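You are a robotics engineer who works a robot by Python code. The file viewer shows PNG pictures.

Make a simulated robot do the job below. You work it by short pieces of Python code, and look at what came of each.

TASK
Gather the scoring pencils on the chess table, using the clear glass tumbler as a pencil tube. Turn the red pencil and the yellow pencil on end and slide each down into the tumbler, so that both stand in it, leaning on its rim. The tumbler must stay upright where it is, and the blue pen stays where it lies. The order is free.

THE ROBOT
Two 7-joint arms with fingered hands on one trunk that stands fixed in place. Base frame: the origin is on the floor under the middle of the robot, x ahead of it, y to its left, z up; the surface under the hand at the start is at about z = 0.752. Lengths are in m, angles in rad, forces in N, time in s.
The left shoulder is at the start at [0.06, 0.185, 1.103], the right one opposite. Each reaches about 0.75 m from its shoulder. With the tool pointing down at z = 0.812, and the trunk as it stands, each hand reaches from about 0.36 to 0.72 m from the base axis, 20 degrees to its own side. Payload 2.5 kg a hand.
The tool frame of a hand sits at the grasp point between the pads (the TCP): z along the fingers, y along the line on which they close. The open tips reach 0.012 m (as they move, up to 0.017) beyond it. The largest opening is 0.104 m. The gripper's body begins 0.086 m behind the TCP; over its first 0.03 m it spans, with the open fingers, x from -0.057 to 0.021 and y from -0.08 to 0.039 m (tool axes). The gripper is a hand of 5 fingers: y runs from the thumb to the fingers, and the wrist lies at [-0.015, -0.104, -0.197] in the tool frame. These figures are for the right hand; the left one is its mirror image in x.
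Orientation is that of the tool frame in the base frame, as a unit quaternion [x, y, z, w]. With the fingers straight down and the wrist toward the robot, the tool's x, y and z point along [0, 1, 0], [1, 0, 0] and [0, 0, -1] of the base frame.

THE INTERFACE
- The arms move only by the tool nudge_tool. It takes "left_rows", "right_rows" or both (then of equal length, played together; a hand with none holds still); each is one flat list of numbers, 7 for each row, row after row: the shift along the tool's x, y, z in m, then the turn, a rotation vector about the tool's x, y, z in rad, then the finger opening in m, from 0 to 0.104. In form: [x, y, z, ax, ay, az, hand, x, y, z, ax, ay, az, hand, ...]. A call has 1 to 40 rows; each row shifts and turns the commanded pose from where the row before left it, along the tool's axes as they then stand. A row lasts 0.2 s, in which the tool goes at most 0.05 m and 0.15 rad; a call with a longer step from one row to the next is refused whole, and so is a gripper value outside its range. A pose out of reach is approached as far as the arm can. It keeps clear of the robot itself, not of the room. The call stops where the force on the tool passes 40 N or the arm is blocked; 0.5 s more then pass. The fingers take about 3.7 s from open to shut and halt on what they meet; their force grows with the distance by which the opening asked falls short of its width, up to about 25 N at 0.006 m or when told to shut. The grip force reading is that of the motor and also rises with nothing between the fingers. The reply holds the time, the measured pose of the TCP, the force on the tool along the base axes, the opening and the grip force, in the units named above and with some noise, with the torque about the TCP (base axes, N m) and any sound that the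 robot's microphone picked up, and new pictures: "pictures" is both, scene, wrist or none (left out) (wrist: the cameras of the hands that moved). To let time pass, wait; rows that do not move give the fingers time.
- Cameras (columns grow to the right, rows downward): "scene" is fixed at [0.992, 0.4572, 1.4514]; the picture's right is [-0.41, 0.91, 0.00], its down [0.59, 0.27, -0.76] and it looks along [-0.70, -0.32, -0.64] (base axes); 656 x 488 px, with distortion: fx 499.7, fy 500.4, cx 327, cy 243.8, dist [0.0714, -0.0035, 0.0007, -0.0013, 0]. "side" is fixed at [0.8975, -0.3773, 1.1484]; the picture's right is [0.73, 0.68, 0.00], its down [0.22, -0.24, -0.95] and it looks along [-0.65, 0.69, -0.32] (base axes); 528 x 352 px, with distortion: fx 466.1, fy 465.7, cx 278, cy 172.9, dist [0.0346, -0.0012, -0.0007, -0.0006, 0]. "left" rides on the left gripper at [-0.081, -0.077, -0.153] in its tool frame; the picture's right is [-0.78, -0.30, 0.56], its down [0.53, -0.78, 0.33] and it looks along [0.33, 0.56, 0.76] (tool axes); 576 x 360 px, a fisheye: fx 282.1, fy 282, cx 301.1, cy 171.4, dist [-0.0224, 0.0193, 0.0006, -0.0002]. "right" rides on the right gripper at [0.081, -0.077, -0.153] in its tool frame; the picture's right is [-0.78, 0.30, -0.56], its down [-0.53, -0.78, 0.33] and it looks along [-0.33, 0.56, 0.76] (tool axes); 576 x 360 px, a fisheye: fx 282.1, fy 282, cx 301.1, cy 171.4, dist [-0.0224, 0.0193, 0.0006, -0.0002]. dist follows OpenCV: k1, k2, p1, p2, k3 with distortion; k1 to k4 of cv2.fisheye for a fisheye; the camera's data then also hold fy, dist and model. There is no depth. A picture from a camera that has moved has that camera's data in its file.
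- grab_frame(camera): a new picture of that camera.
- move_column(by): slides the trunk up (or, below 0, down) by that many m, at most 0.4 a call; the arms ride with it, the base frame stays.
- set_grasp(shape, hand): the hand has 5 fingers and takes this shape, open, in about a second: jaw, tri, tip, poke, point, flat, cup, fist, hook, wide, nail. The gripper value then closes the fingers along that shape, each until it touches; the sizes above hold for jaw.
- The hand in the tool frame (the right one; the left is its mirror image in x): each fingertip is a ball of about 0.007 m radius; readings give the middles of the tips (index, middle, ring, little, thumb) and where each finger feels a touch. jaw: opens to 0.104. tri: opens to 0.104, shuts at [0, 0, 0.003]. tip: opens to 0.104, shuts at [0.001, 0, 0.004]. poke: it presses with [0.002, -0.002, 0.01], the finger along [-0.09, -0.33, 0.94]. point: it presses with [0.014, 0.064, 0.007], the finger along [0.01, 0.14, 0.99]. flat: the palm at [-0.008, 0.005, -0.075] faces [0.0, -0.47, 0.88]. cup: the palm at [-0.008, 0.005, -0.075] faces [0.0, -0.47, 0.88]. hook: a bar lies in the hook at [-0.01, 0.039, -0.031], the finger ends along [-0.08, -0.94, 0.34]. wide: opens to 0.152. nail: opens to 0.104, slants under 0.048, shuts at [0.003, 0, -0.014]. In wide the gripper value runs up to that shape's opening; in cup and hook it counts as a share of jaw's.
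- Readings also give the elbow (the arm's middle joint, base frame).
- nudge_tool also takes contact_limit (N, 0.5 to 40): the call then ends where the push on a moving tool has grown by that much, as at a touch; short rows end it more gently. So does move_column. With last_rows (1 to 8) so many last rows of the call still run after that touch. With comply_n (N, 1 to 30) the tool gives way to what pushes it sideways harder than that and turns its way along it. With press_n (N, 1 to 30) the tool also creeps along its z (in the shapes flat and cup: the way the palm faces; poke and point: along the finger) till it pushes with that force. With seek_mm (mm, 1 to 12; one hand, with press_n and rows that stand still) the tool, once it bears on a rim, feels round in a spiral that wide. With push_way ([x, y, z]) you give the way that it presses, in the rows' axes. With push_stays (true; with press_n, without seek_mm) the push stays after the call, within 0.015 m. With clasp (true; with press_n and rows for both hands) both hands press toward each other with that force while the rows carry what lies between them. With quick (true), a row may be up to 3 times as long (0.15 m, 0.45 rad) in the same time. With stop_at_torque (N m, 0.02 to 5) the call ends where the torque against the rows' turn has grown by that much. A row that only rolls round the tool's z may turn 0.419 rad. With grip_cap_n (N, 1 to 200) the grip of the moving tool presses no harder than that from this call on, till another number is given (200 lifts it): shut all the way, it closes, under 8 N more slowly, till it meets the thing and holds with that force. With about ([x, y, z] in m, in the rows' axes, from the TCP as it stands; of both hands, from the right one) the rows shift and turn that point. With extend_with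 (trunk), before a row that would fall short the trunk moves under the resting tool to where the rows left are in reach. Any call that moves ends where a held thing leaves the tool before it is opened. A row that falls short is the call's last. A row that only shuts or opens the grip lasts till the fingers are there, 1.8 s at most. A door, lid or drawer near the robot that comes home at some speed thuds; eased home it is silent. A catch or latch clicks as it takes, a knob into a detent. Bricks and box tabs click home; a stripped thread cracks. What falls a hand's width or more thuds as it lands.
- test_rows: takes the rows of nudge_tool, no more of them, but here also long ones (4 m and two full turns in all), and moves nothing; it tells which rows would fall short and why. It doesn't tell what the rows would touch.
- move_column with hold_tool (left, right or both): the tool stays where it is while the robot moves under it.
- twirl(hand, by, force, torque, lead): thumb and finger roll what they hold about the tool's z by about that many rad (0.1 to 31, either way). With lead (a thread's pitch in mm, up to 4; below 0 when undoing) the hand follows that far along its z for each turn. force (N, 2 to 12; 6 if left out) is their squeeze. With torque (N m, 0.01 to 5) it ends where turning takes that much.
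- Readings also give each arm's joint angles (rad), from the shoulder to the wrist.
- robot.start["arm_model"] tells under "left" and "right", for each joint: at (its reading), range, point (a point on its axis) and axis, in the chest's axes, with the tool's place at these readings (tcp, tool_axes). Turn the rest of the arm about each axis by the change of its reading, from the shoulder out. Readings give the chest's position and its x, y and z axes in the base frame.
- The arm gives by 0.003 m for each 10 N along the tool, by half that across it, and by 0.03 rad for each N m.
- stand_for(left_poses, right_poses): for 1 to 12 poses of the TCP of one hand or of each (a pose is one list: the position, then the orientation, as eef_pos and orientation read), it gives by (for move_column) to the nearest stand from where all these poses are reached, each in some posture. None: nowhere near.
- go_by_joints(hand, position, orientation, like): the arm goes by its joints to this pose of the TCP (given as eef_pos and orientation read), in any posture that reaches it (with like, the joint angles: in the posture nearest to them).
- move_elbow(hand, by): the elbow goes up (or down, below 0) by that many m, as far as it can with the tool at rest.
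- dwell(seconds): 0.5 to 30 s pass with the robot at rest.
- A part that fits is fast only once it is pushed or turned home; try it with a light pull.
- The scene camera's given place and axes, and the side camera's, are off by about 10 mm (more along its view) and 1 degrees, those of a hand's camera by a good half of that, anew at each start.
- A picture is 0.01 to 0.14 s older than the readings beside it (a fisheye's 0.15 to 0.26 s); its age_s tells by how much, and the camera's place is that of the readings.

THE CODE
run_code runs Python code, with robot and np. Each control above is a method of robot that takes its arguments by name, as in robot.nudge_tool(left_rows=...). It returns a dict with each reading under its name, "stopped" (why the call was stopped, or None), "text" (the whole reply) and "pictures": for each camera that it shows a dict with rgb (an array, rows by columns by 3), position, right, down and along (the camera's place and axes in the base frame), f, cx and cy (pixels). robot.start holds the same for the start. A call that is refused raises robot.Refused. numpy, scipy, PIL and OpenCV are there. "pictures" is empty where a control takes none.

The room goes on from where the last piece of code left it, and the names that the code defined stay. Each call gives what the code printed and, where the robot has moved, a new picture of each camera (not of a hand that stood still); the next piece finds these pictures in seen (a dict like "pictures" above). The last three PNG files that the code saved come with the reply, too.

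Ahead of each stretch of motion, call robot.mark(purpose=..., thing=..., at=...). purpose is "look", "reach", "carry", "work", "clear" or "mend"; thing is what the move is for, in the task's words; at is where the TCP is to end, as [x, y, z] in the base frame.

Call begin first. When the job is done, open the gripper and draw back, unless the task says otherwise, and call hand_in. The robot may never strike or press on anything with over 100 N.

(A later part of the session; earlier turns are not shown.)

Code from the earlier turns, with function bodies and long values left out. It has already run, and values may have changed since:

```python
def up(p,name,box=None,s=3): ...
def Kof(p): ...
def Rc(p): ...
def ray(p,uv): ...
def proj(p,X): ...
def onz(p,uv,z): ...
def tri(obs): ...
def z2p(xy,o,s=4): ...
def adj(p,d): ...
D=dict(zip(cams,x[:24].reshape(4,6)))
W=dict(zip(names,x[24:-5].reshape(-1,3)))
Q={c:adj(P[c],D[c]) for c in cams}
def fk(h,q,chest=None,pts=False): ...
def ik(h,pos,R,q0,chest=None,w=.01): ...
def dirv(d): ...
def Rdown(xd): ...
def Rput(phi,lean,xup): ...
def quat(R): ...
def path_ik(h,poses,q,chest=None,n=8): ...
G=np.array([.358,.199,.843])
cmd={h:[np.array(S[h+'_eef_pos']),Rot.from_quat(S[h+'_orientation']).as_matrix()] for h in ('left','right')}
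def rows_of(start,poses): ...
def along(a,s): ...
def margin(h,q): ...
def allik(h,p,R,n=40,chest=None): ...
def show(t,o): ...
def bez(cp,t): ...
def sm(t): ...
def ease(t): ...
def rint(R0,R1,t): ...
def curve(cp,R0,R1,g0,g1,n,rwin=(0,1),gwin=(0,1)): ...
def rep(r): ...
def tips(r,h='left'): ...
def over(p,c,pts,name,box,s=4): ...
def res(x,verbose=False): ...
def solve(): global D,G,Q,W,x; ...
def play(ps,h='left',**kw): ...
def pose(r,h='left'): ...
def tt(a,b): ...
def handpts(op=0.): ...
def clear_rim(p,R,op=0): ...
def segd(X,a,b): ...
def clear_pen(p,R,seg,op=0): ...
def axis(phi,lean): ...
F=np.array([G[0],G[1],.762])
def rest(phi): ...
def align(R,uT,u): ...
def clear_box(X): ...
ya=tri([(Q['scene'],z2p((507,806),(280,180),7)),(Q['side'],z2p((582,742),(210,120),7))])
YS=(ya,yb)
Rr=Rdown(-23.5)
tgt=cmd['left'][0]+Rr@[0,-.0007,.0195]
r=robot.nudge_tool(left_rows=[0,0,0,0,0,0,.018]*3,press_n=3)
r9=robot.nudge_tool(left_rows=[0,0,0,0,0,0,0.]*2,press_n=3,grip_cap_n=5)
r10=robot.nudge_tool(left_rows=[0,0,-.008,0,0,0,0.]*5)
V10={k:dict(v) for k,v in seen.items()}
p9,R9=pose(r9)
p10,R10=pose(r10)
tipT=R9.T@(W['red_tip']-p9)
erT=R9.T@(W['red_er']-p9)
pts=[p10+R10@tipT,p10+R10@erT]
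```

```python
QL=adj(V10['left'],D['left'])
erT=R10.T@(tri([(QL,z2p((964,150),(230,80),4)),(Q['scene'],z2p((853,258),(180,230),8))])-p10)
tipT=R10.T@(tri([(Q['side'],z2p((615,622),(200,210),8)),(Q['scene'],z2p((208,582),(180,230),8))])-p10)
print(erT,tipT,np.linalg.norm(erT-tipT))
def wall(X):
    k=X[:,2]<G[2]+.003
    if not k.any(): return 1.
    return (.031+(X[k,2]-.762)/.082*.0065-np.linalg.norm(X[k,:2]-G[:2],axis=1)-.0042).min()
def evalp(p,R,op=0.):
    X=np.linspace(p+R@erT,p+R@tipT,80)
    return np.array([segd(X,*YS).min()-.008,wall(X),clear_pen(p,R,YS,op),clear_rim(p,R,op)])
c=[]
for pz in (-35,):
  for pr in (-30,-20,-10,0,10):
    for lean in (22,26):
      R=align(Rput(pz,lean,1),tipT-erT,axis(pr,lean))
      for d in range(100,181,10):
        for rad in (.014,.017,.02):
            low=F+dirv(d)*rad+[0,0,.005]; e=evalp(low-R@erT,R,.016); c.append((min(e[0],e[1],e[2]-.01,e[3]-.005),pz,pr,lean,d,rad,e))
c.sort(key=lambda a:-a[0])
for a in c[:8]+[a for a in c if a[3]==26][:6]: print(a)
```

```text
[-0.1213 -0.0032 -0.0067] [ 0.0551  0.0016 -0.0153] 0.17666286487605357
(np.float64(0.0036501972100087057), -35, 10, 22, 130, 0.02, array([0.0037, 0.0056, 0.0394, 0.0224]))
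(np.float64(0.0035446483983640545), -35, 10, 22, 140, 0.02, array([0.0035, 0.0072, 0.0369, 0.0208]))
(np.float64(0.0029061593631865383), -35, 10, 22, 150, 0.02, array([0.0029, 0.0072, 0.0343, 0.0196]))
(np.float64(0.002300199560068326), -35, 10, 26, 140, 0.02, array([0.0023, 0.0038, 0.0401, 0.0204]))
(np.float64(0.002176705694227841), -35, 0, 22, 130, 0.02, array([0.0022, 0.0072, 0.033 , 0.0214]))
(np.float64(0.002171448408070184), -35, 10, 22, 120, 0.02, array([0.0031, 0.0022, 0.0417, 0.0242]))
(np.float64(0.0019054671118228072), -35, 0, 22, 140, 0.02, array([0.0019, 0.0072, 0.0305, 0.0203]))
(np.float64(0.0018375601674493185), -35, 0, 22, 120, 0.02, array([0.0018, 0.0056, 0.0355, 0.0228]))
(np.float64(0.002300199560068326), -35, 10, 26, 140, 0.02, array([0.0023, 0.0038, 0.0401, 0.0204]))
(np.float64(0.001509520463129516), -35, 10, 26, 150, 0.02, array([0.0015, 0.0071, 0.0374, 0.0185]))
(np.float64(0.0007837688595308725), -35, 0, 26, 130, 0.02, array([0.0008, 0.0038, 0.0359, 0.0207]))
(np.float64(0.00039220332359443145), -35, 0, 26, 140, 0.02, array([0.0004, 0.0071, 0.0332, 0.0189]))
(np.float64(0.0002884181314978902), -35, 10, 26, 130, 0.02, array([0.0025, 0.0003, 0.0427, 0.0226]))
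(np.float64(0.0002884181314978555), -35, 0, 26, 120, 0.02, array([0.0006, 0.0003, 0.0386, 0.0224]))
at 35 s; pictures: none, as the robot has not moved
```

```python
cmd['left']=[p10.copy(),Rr]
PR=8
Rq=align(Rput(-30,23,1),tipT-erT,axis(PR,23))
low=F+dirv(137)*.02+[0,0,.005]
hq=G+[-.002,.014,.02]-Rq@erT
ps=curve([p10,p10+[0,.02,.12],hq+[.035,-.035,.025],hq],Rr,Rq,0,0,18,rwin=(.1,.97))
q=np.array(r10['left_joint angles'])
for p,R,g in ps+[(low-Rq@erT,Rq,0)]:
    q,e=ik('left',p,R,q); pts=fk('left',q,pts=True)[2]
    X=np.linspace(p+R@erT,p+R@tipT,60)
    dr=np.hypot(np.linalg.norm(X[:,:2]-G[:2],axis=1)-.039,np.maximum(X[:,2]-G[2],0)).min()
    print(p.round(3),X[0].round(3),round(dr,3),round(segd(X,*YS).min(),3),round(clear_pen(p,R,YS),3),round(clear_rim(p,R),3),q.round(2),pts[5].round(2),round(e,3))
print('cam',low-Rq@erT+Rq@[-.081,-.077,-.153])
rw=np.array(rows_of(cmd['left'],ps)).reshape(-1,7); print(np.linalg.norm(rw[:,:3],axis=1).max(),np.linalg.norm(rw[:,3:6],axis=1).max())
print(robot.test_rows(left_rows=rows_of(cmd['left'],ps+curve([hq,low-Rq@erT],Rq,Rq,0,0,8)))['text'])
```

```text
[0.484 0.039 0.794] [0.374 0.09  0.8  ] 0.071 0.097 0.102 0.096 [ 1.09  0.2  -0.9   0.83  1.5  -1.59 -1.51] [0.54 0.13 0.99] 0.0
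[0.484 0.042 0.806] [0.374 0.093 0.812] 0.068 0.089 0.106 0.105 [ 1.1   0.23 -0.89  0.88  1.51 -1.61 -1.48] [0.54 0.13 1.  ] 0.0
[0.483 0.047 0.822] [0.373 0.097 0.823] 0.064 0.081 0.107 0.112 [ 1.09  0.28 -0.87  0.99  1.52 -1.61 -1.44] [0.53 0.14 1.02] 0.0
[0.482 0.054 0.839] [0.371 0.104 0.834] 0.057 0.071 0.109 0.117 [ 1.07  0.35 -0.83  1.12  1.54 -1.6  -1.41] [0.52 0.16 1.04] 0.0
[0.48  0.063 0.859] [0.369 0.112 0.845] 0.049 0.06 0.113 0.114 [ 1.04  0.42 -0.79  1.25  1.57 -1.59 -1.38] [0.51 0.17 1.05] 0.0
[0.477 0.075 0.878] [0.367 0.122 0.855] 0.041 0.048 0.118 0.11 [ 1.01  0.5  -0.73  1.37  1.59 -1.57 -1.37] [0.49 0.19 1.07] 0.0
[0.473 0.088 0.897] [0.365 0.133 0.864] 0.034 0.038 0.122 0.108 [ 0.97  0.58 -0.66  1.49  1.63 -1.54 -1.38] [0.47 0.22 1.08] 0.0
[0.468 0.104 0.916] [0.363 0.145 0.871] 0.032 0.03 0.117 0.108 [ 0.91  0.67 -0.58  1.6   1.67 -1.5  -1.4 ] [0.45 0.24 1.09] 0.0
[0.463 0.12  0.932] [0.361 0.157 0.877] 0.034 0.028 0.113 0.11 [ 0.84  0.75 -0.49  1.69  1.72 -1.46 -1.45] [0.43 0.27 1.1 ] 0.0
[0.457 0.136 0.946] [0.36  0.169 0.881] 0.038 0.031 0.111 0.114 [ 0.74  0.83 -0.39  1.76  1.78 -1.4  -1.51] [0.41 0.29 1.1 ] 0.0
[0.451 0.153 0.958] [0.359 0.18  0.883] 0.044 0.037 0.11 0.118 [ 0.62  0.89 -0.26  1.82  1.85 -1.35 -1.6 ] [0.39 0.32 1.1 ] 0.0
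[0.444 0.167 0.966] [0.359 0.19  0.883] 0.049 0.042 0.11 0.121 [ 0.49  0.92 -0.12  1.86  1.91 -1.31 -1.69] [0.37 0.34 1.09] 0.0
[0.438 0.18  0.971] [0.359 0.197 0.881] 0.052 0.046 0.11 0.122 [ 0.35  0.92  0.02  1.89  1.96 -1.29 -1.79] [0.35 0.36 1.08] 0.0
[0.432 0.192 0.974] [0.359 0.203 0.878] 0.049 0.048 0.11 0.122 [ 0.22  0.89  0.16  1.91  2.   -1.29 -1.88] [0.34 0.37 1.07] 0.0
[0.426 0.2   0.975] [0.359 0.207 0.874] 0.043 0.049 0.109 0.121 [ 0.13  0.85  0.26  1.91  2.03 -1.29 -1.96] [0.33 0.38 1.06] 0.0
[0.422 0.207 0.974] [0.359 0.21  0.87 ] 0.039 0.048 0.108 0.119 [ 0.07  0.81  0.33  1.92  2.05 -1.31 -2.04] [0.32 0.39 1.04] 0.0
[0.418 0.211 0.973] [0.359 0.212 0.866] 0.035 0.047 0.106 0.116 [ 0.03  0.77  0.38  1.91  2.07 -1.32 -2.09] [0.31 0.4  1.03] 0.0
[0.415 0.214 0.971] [0.358 0.213 0.864] 0.032 0.047 0.105 0.114 [ 0.01  0.76  0.4   1.91  2.07 -1.33 -2.11] [0.31 0.4  1.03] 0.0
[0.403 0.214 0.874] [0.345 0.213 0.767] 0.013 0.011 0.038 0.021 [-0.14  0.61  0.36  1.79  2.02 -1.37 -2.42] [0.29 0.4  0.93] 0.0
cam [0.2756 0.3496 0.8375]
0.024242072851155788 0.1021400624050801
every row is in reach
left fingertips at the last pose, as now bent (base frame): [[0.387, 0.213, 0.876], [0.36, 0.242, 0.901], [0.363, 0.248, 0.918], [0.364, 0.252, 0.93], [0.392, 0.229, 0.873]]
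at 35 s; pictures: scene, side
```

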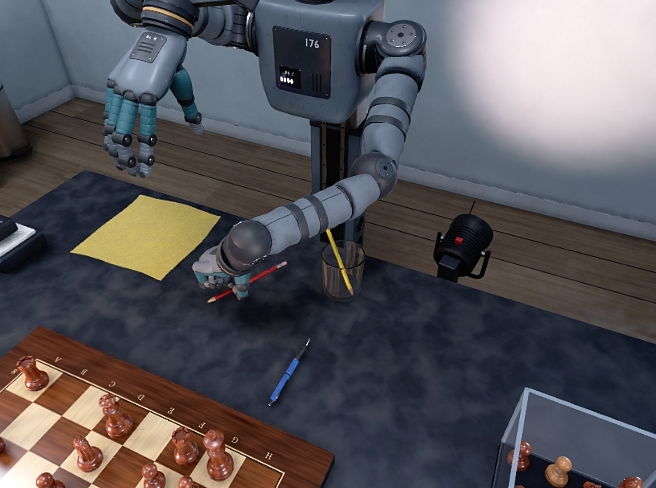

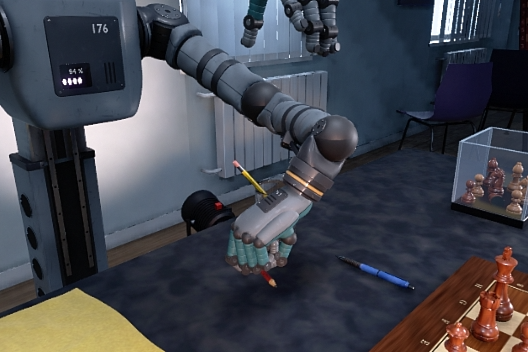

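```python
ps=curve([p10,p10+[.01,.02,.125],hq+[.05,-.035,.03],hq],Rr,Rq,0,0,18,rwin=(.1,.97))
t=robot.test_rows(left_rows=rows_of(cmd['left'],ps))['text']; print(t)
assert 'every row' in t
robot.mark(purpose='carry',thing='red pencil',at=[float(v) for v in hq])
r11=play(ps)
```

```text
every row is in reach
left fingertips at the last pose, as now bent (base frame): [[0.399, 0.213, 0.973], [0.373, 0.243, 0.997], [0.375, 0.249, 1.014], [0.377, 0.253, 1.027], [0.405, 0.229, 0.97]]
time_s: 40.1
left_eef_pos: [0.4147, 0.2134, 0.9699]
left_orientation: [0.819, -0.109, 0.517, 0.222]
left_force: [0.4, -0.2, -0.5]
left_moment: [0.0, -0.02, -0.01]
left_gripper_width: 0.0011
left_gripper_force: 4.8
left_shape: nail
left_fingertips: [[-0.0056, 0.0054, -0.0129], [0.0076, -0.0027, -0.0569], [0.0253, -0.0051, -0.0642], [0.0369, -0.006, -0.0682], [-0.0031, -0.0112, -0.0143]]
left_touch: [[-0.0036, 0.0012, -0.01], -, -, -, [-0.0032, -0.0048, -0.0123]]
left_joint angles: [-0.054, 0.833, 0.384, 1.939, 2.14, -1.25, -2.147]
left_elbow: [0.0672, 0.3895, 0.9259]
left joints allow a turn about the tool's z of: [2.269, -2.094]
trunk travel left (down, up): [-0.658, 0.192]
chest position: [0.0043, 0.0032, 1.1038]
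at 40 s; pictures: scene, left, side
```

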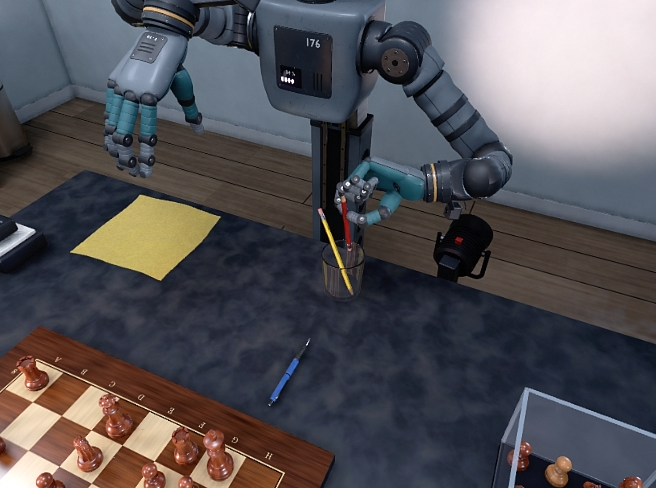

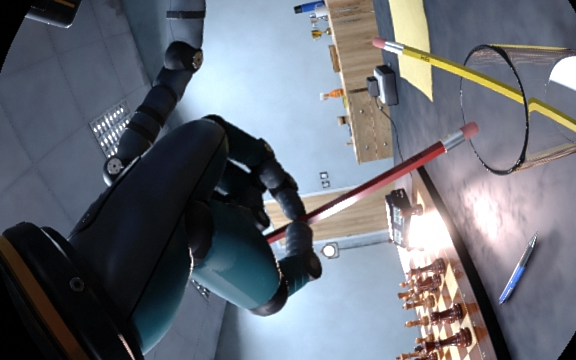

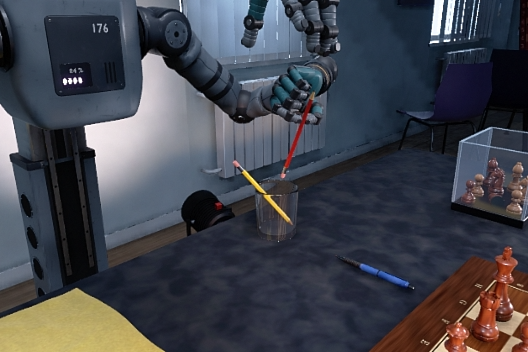

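```python
V11={k:dict(v) for k,v in seen.items()}; p11,R11=pose(r11)
pts=[p11+R11@tipT,p11+R11@erT,G,*YS]
over(V11['scene'],'scene',pts,'a.png',(280,150,400,310),6); over(V11['side'],'side',pts,'b.png',(220,80,350,250),6); over(V11['left'],'left',pts,'c.png',(250,20,576,300),3)
```

```text
at 40 s; pictures: a.png, b.png, c.png
```

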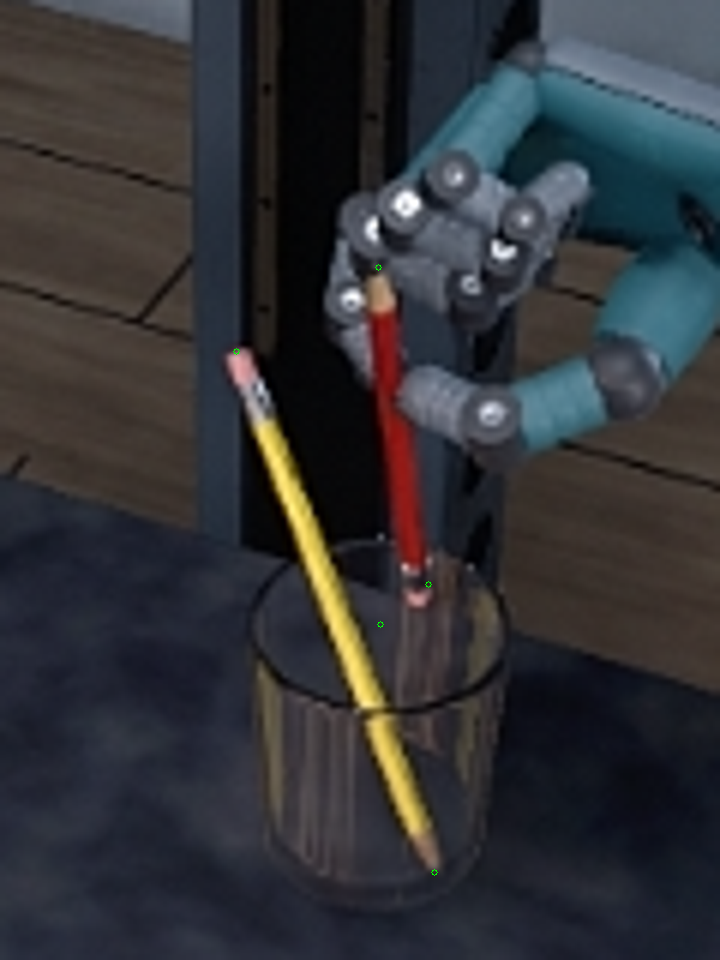

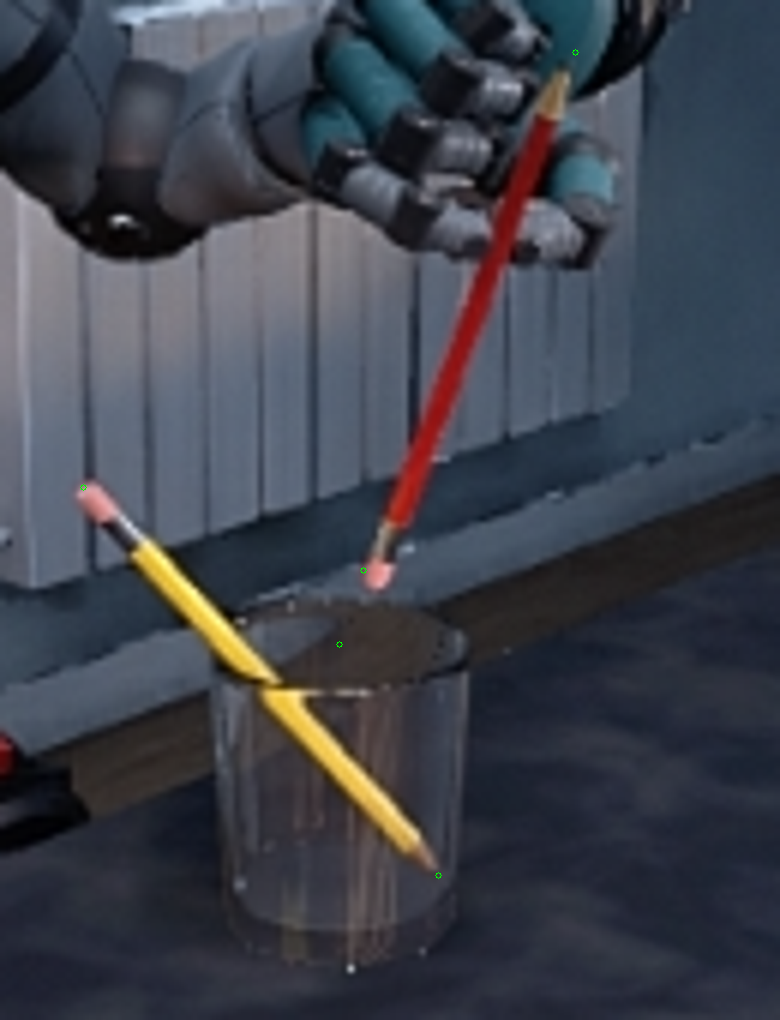

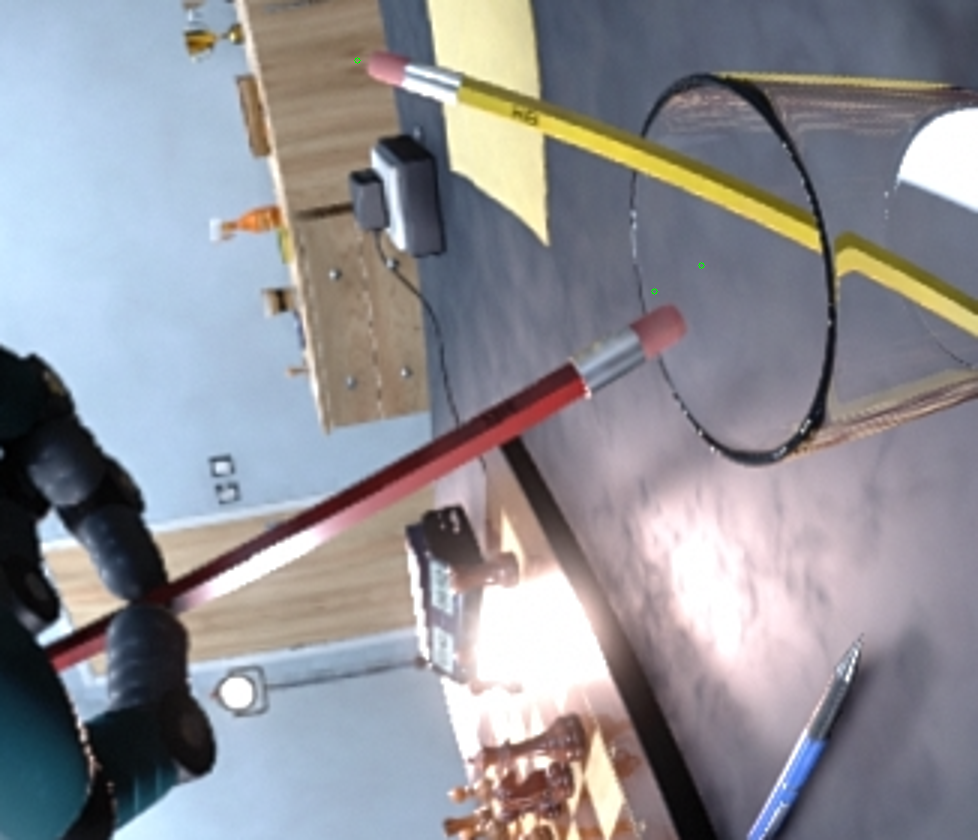

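```python
print('lamp',tri([(Q['scene'],(459,240)),(Q['side'],(218,206))]))
erW=tri([(Q['scene'],z2p((418,601),(280,150),6)),(Q['side'],z2p((373,589),(220,80),6))])
tipW=tri([(Q['scene'],z2p((378,268),(280,150),6)),(Q['side'],z2p((567,60),(220,80),6))])
u=tipW-erW; print(erW,tipW,np.linalg.norm(u),np.degrees(np.arccos(u[2]/np.linalg.norm(u))),np.degrees(np.arctan2(u[1],u[0])))
tipT=Rq.T@(tipW-hq);erT=Rq.T@(erW-hq);print(tipT,erT)
Rg=align(Rq,tipT-erT,axis(PR,23))
low=F+dirv(137)*.02+[0,0,.004]
ps=[]
for i in range(1,9):
    t=ease(i/8); R=rint(Rq,Rg,min(1,t*1.4)); e=bez([erW,low+axis(PR,12)*.055+[0,.002,0],low],t); p=e-R@erT; ps.append((p,R,0.))
    print(p,e,evalp(p,R))
print(robot.test_rows(left_rows=rows_of(cmd['left'],ps))['text'])
```

```text
lamp [-0.0046  0.3606  0.6512]
[0.3618 0.2121 0.8589] [0.424  0.2211 1.0232] 0.17591321344734914 20.905756762668336 8.20185587154652
[ 0.0512  0.0035 -0.0151] [-0.124  -0.0048 -0.0013]
[0.4148 0.2148 0.965 ] [0.3611 0.2127 0.8532] [0.0327 1.     0.101  0.1083]
[0.4141 0.2157 0.9551] [0.3597 0.2136 0.8436] [0.0271 0.0192 0.0945 0.0988]
[0.4129 0.2165 0.942 ] [0.3577 0.2143 0.8309] [0.0198 0.0173 0.0864 0.0864]
[0.4113 0.217  0.9268] [0.3552 0.2147 0.8161] [0.0121 0.0151 0.0769 0.0719]
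[0.4094 0.2171 0.9108] [0.3523 0.2146 0.8006] [0.0074 0.0125 0.0665 0.0568]
[0.4068 0.2167 0.8958] [0.3494 0.2142 0.7858] [0.0055 0.0102 0.0559 0.0429]
[0.4044 0.2161 0.8837] [0.347  0.2136 0.7736] [0.0038 0.0083 0.047  0.0308]
[0.4028 0.2156 0.876 ] [0.3454 0.2131 0.766 ] [0.0028 0.007  0.0413 0.023 ]
every row is in reach
left fingertips at the last pose, as now bent (base frame): [[0.386, 0.215, 0.878], [0.361, 0.244, 0.904], [0.364, 0.251, 0.921], [0.367, 0.254, 0.933], [0.392, 0.231, 0.875]]
at 40 s; pictures: scene, side
```

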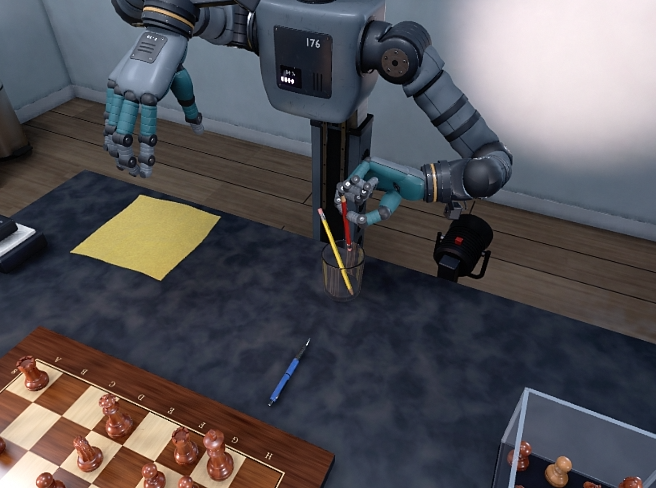

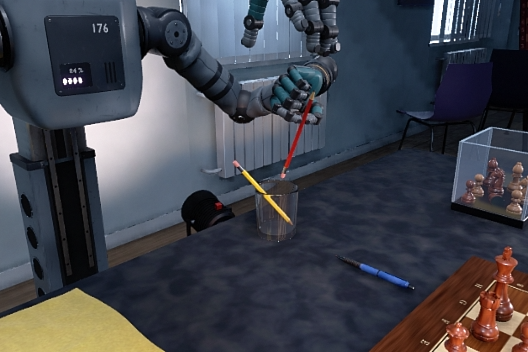

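```python
robot.mark(purpose='carry',thing='red pencil',at=[float(v) for v in ps[-1][0]])
r12=play(ps)
```

```text
time_s: 42.0
left_eef_pos: [0.4006, 0.2145, 0.8748]
left_orientation: [0.827, -0.101, 0.504, 0.228]
left_force: [0.2, -0.3, 0.0]
left_moment: [0.01, -0.01, 0.01]
left_gripper_width: 0.001
left_gripper_force: 5.3
left_shape: nail
left_fingertips: [[-0.0056, 0.0054, -0.0129], [0.0076, -0.0027, -0.0569], [0.0253, -0.0051, -0.0642], [0.0369, -0.006, -0.0682], [-0.0031, -0.0112, -0.0143]]
left_touch: [[-0.0032, 0.0009, -0.0107], -, -, -, [-0.0034, -0.0048, -0.0125]]
left_joint angles: [-0.187, 0.689, 0.332, 1.812, 2.086, -1.302, -2.409]
left_elbow: [0.0412, 0.3599, 0.9003]
left joints allow a turn about the tool's z of: [2.269, -2.967]
trunk travel left (down, up): [-0.658, 0.192]
chest position: [0.0042, 0.0031, 1.1037]
at 42 s; pictures: scene, left, side
```

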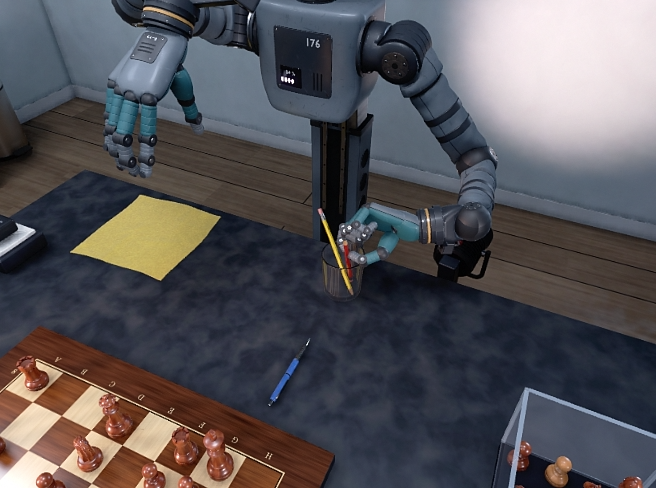

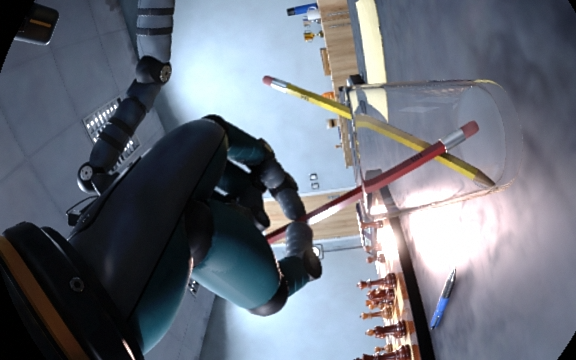

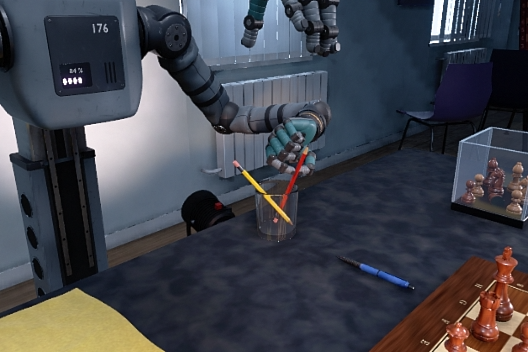

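```python
V12={k:dict(v) for k,v in seen.items()}; p12,R12=cmd['left']
pts=[p12+R12@tipT,p12+R12@erT,G,*YS]
over(V12['scene'],'scene',pts,'a.png',(280,190,400,310),7); over(V12['side'],'side',pts,'b.png',(220,120,350,250),7); up(V12['left'],'c.png',(250,20,576,300),3)
```

```text
at 42 s; pictures: a.png, b.png, c.png
```

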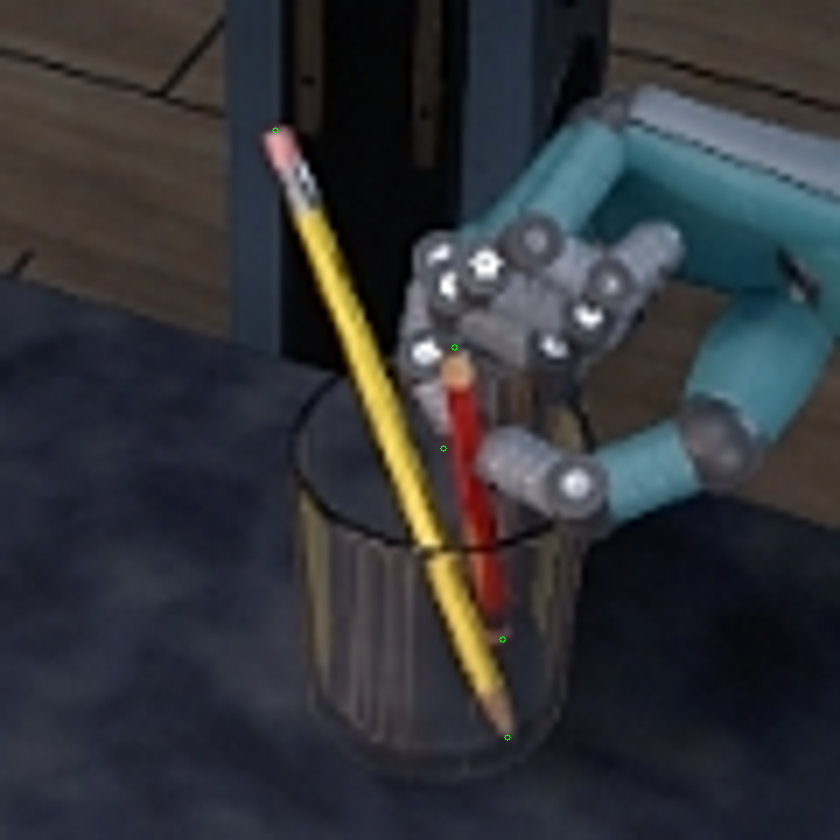

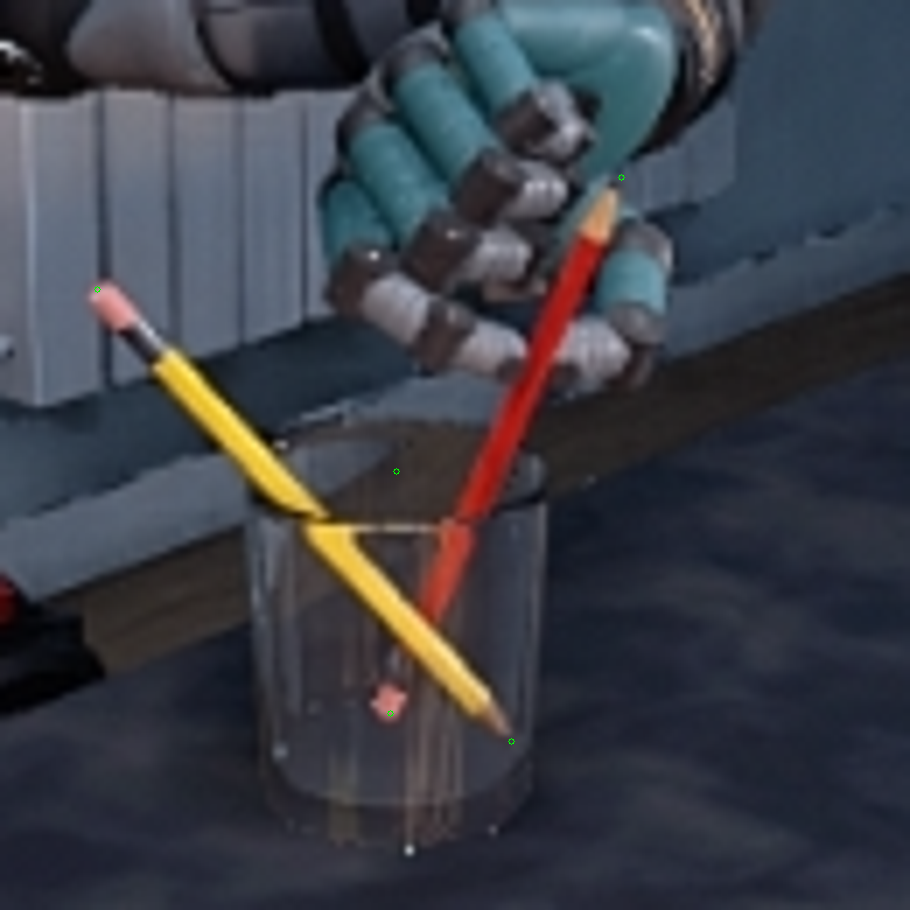

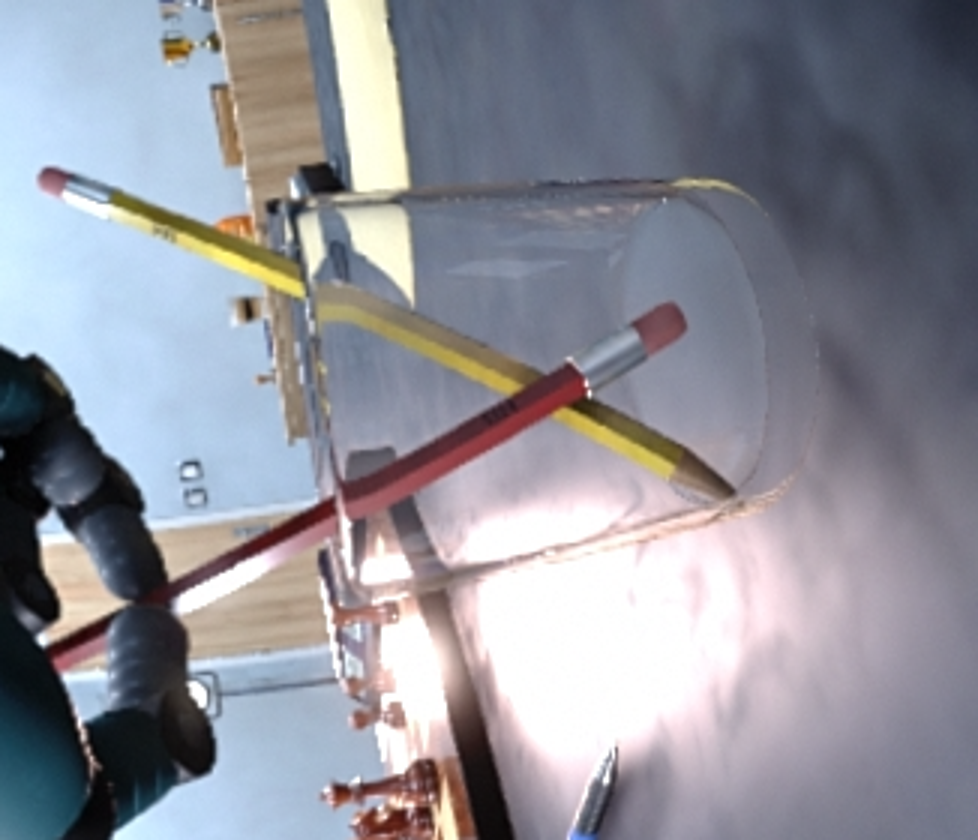

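```python
QL=adj(V12['left'],D['left']); o=(250,20)
def at_r(uv,target):
    d=ray(QL,z2p(uv,o,3)); c=QL['position']; t=((target[:2]-c[:2])@d[:2])/(d[:2]@d[:2]); return c+t*d
v=G-QL['position']; v[2]=0; v/=np.linalg.norm(v)
print('floor near',at_r((766,345),G-v*.032),'far',at_r((623,335),G+v*.032),'base near',at_r((818,350),G-v*.035),'eraser',at_r((681,316),low),'yel tip',at_r((735,495),ya),'rim',at_r((322,385),G-v*.039))
```

```text
floor near [0.345  0.2278 0.7502] far [0.372  0.1695 0.7515] base near [0.3452 0.2315 0.74  ] eraser [0.3452 0.213  0.7612] yel tip [0.3778 0.2288 0.7512] rim [0.3387 0.2322 0.8344]
at 42 s; pictures: none, as the robot has not moved
```

```python
p,R=cmd['left']; pe=p+[0,.0005,-.005]
robot.mark(purpose='carry',thing='red pencil',at=[float(v) for v in pe])
r13=play([((p+pe)/2,R,0.),(pe,R,0.),(pe,R,.028)])
```

```text
time_s: 44.1
left_eef_pos: [0.401, 0.2131, 0.8705]
left_orientation: [0.827, -0.102, 0.505, 0.227]
left_force: [-0.2, -0.1, -0.1]
left_moment: [0.0, 0.06, -0.01]
left_gripper_width: 0.0289
left_gripper_force: 0.1
left_shape: nail
left_fingertips: [[-0.0019, 0.0208, -0.014], [0.0091, -0.0043, -0.0464], [0.025, -0.0079, -0.056], [0.0368, -0.0097, -0.0617], [-0.0029, -0.0218, -0.0158]]
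left_joint angles: [-0.187, 0.684, 0.326, 1.801, 2.08, -1.306, -2.423]
left_elbow: [0.0389, 0.3592, 0.8993]
left joints allow a turn about the tool's z of: [2.269, -2.967]
trunk travel left (down, up): [-0.658, 0.192]
chest position: [0.0041, 0.0031, 1.1037]
at 44 s; pictures: scene, left, side
```

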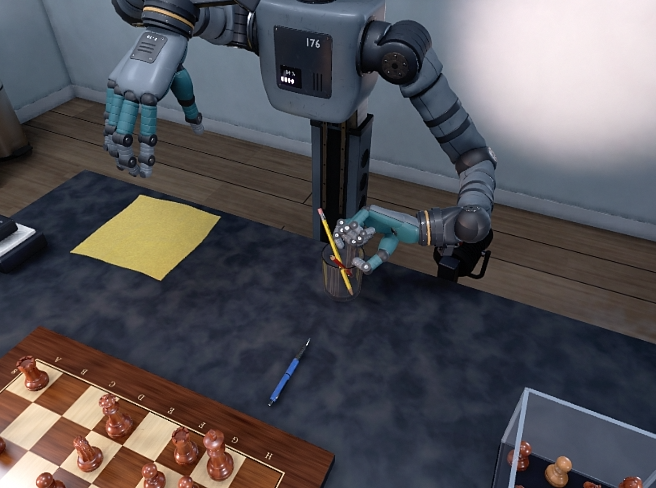

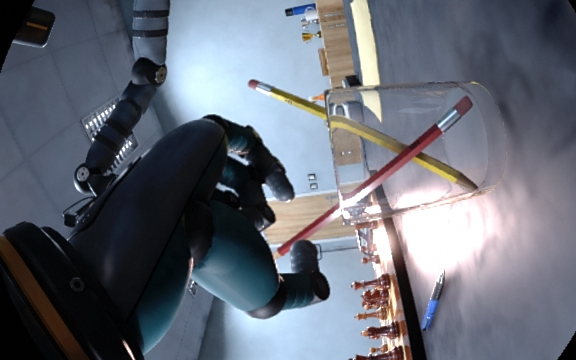

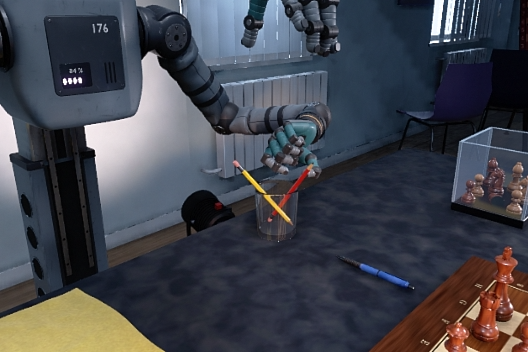

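```python
V13={k:dict(v) for k,v in seen.items()}
pts=[G,*YS]
over(V13['scene'],'scene',pts,'a.png',(280,190,400,310),7); over(V13['side'],'side',pts,'b.png',(220,120,350,250),7); up(V13['left'],'c.png',(250,20,576,300),3)
```

```text
at 44 s; pictures: a.png, b.png, c.png
```

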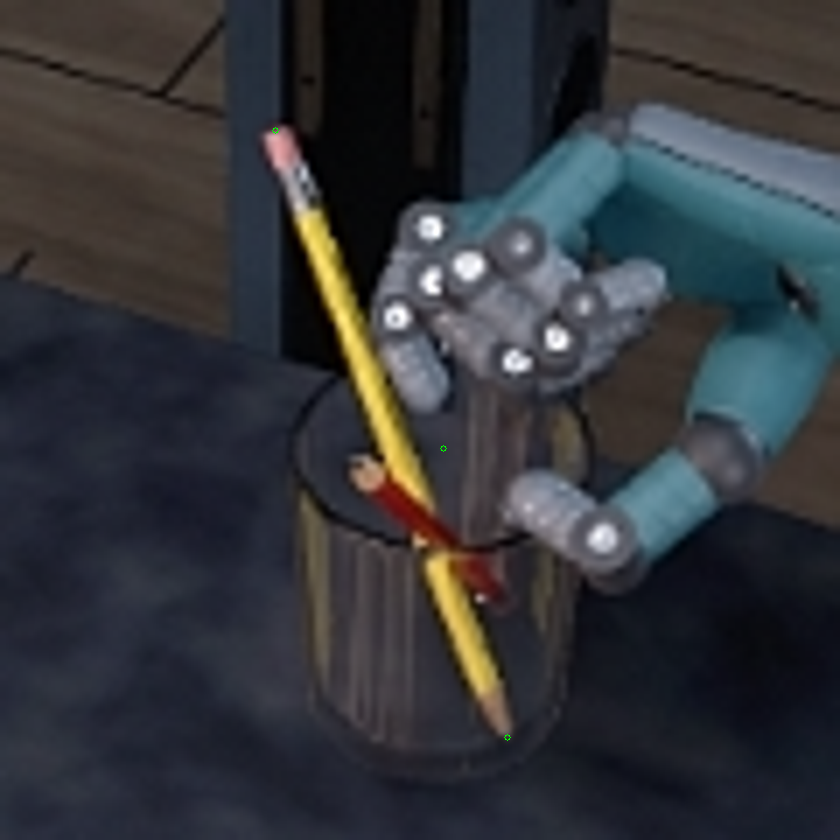

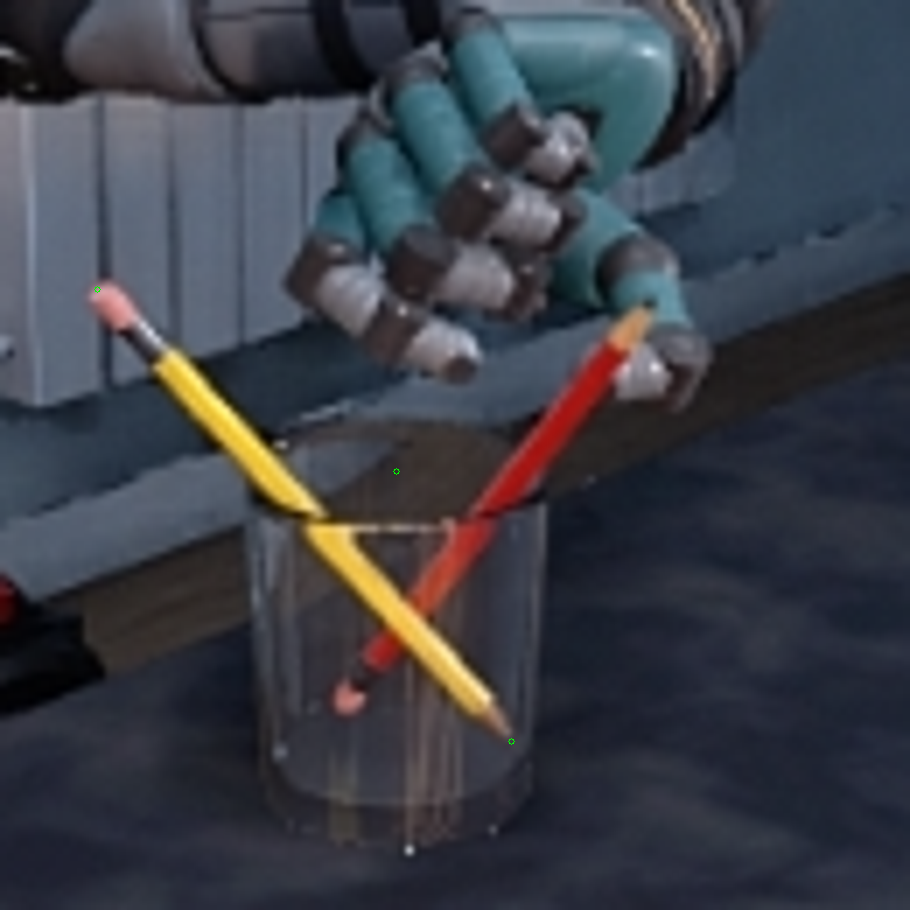

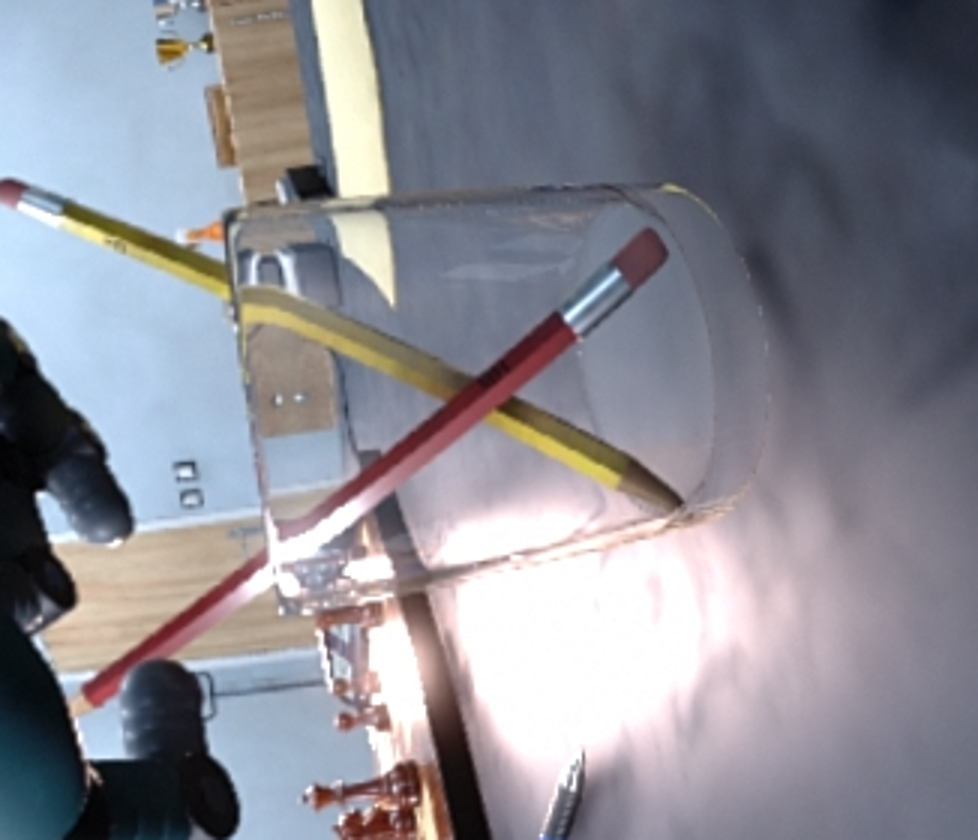

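```python
ra=tri([(Q['scene'],z2p((503,605),(280,190),7)),(Q['side'],z2p((341,708),(220,120),7))]); rb=tri([(Q['scene'],z2p((357,462),(280,190),7)),(Q['side'],z2p((654,301),(220,120),7))])
RS=(ra,rb)
for n,(a,b) in (('red',RS),('yel',YS)):
    u=(b-a)/np.linalg.norm(b-a); X=np.linspace(a,b,300)
    print(n,a,b,np.linalg.norm(b-a),'lean',np.degrees(np.arccos(u[2])),'axis to rim mid',np.hypot(np.linalg.norm(X[:,:2]-G[:2],axis=1)-.0391,X[:,2]-G[2]).min())
print('between',segd(np.linspace(ra,rb,200),*YS).min())
p,R=cmd['left']; pend=p+[-.005,.11,.13]; Rend=rint(R,Rdown(0),.25)
ps=curve([p,p+[-.015,.02,.07],pend],R,Rend,.028,.075,10,rwin=(.2,1),gwin=(.15,1))
for a,b,g in ps: print(a,round(g,3),round(clear_rim(a,b,g),3),round(clear_pen(a,b,YS,g),3),round(clear_pen(a,b,RS,g),3))
print(robot.test_rows(left_rows=rows_of(cmd['left'],ps))['text'])
```

```text
red [0.3319 0.2079 0.765 ] [0.436  0.2083 0.9047] 0.17417496128362567 lean 36.70324742610457 axis to rim mid 0.0059646445137300245
yel [0.3764 0.2275 0.7628] [0.3219 0.133  0.9002] 0.17545072436405576 lean 38.44613604252341 axis to rim mid 0.005697299337871172
between 0.0066080958301454355
[0.4012 0.2184 0.8784] 0.028 0.028 0.04 0.019
[0.3991 0.2229 0.8901] 0.031 0.039 0.049 0.029
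[0.3969 0.2301 0.9048] 0.036 0.055 0.06 0.041
[0.3951 0.2404 0.9213] 0.042 0.075 0.076 0.055
[0.394  0.2536 0.9385] 0.047 0.095 0.094 0.069
[0.3938 0.2692 0.9554] 0.053 0.114 0.114 0.085
[0.3944 0.2861 0.971 ] 0.058 0.132 0.135 0.101
[0.3955 0.3026 0.9843] 0.064 0.147 0.154 0.116
[0.3968 0.3167 0.9946] 0.069 0.161 0.17 0.129
[0.3978 0.3261 1.001 ] 0.075 0.169 0.179 0.137
every row is in reach
left fingertips at the last pose, as now bent (base frame): [[0.38, 0.31, 1.013], [0.372, 0.345, 1.036], [0.378, 0.353, 1.052], [0.382, 0.356, 1.064], [0.391, 0.351, 1.003]]
at 44 s; pictures: scene, side
```

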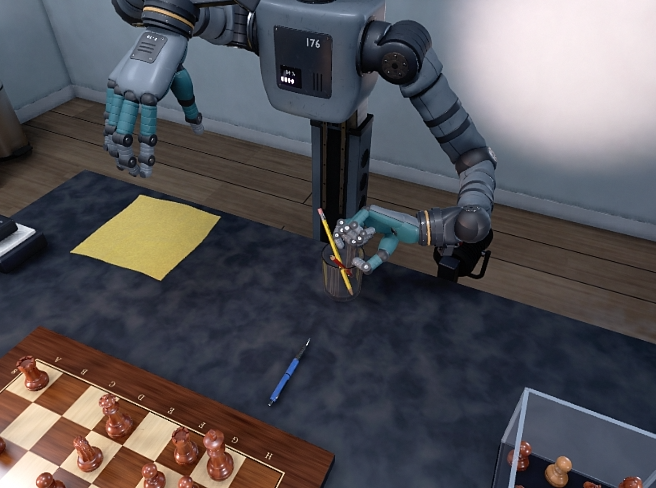

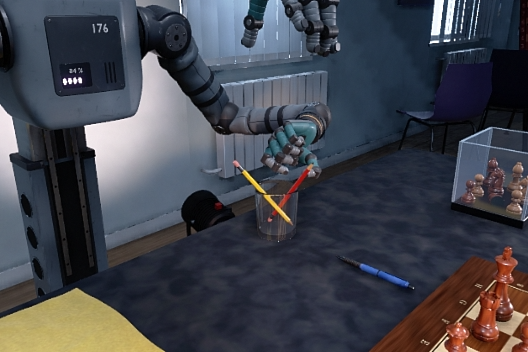

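```python
robot.mark(purpose='clear',thing='red pencil',at=[float(v) for v in pend])
r14=play(ps)
```

```text
time_s: 46.7
left_eef_pos: [0.3986, 0.3259, 1.0013]
left_orientation: [0.902, -0.079, 0.387, 0.175]
left_force: [-0.4, -0.6, -0.2]
left_moment: [-0.02, -0.02, 0.0]
left_gripper_width: 0.074
left_gripper_force: 0.1
left_shape: nail
left_fingertips: [[0.0005, 0.0441, 0.0041], [0.0091, -0.0043, -0.0464], [0.0251, -0.0072, -0.0549], [0.0368, -0.0097, -0.0617], [-0.0011, -0.0446, 0.0027]]
left_joint angles: [-0.066, 1.192, 0.524, 1.618, 2.309, -1.51, -1.97]
left_elbow: [0.0703, 0.4429, 1.0148]
left joints allow a turn about the tool's z of: [1.745, -1.571]
trunk travel left (down, up): [-0.658, 0.192]
chest position: [0.0043, 0.0037, 1.1037]
at 47 s; pictures: scene, left, side
```

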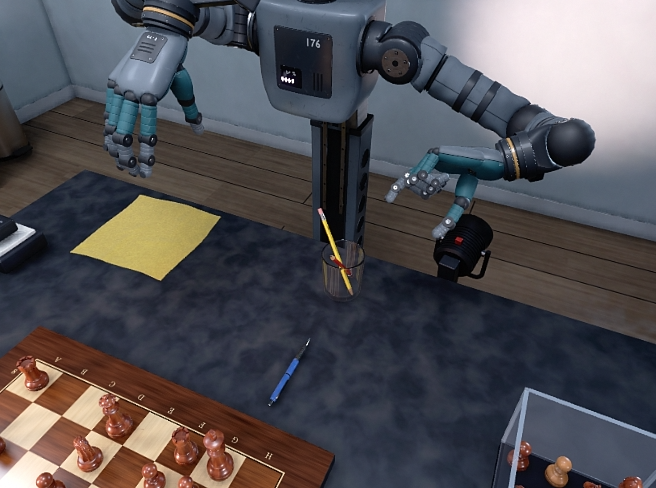

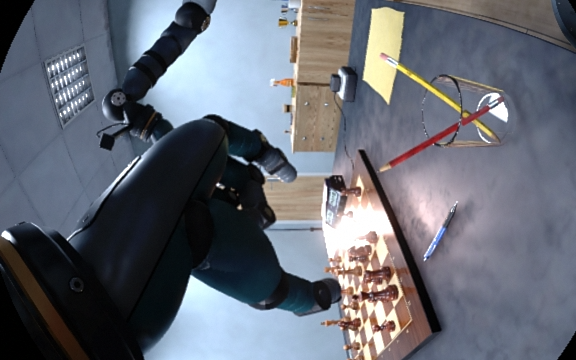

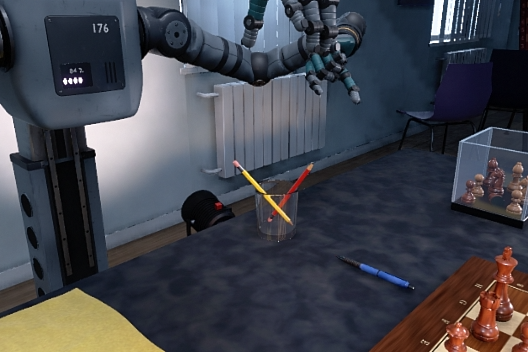

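```python
V14={k:dict(v) for k,v in seen.items()}
ring=[G+dirv(a)*.0391 for a in range(0,360,30)]
pts=[*ring,*YS,*RS,W['pen_tip'],W['pen_end']]
over(V14['scene'],'scene',pts,'a.png',(240,190,420,420),5); over(V14['side'],'side',pts,'b.png',(220,140,430,300),5)
```

```text
at 47 s; pictures: a.png, b.png
```

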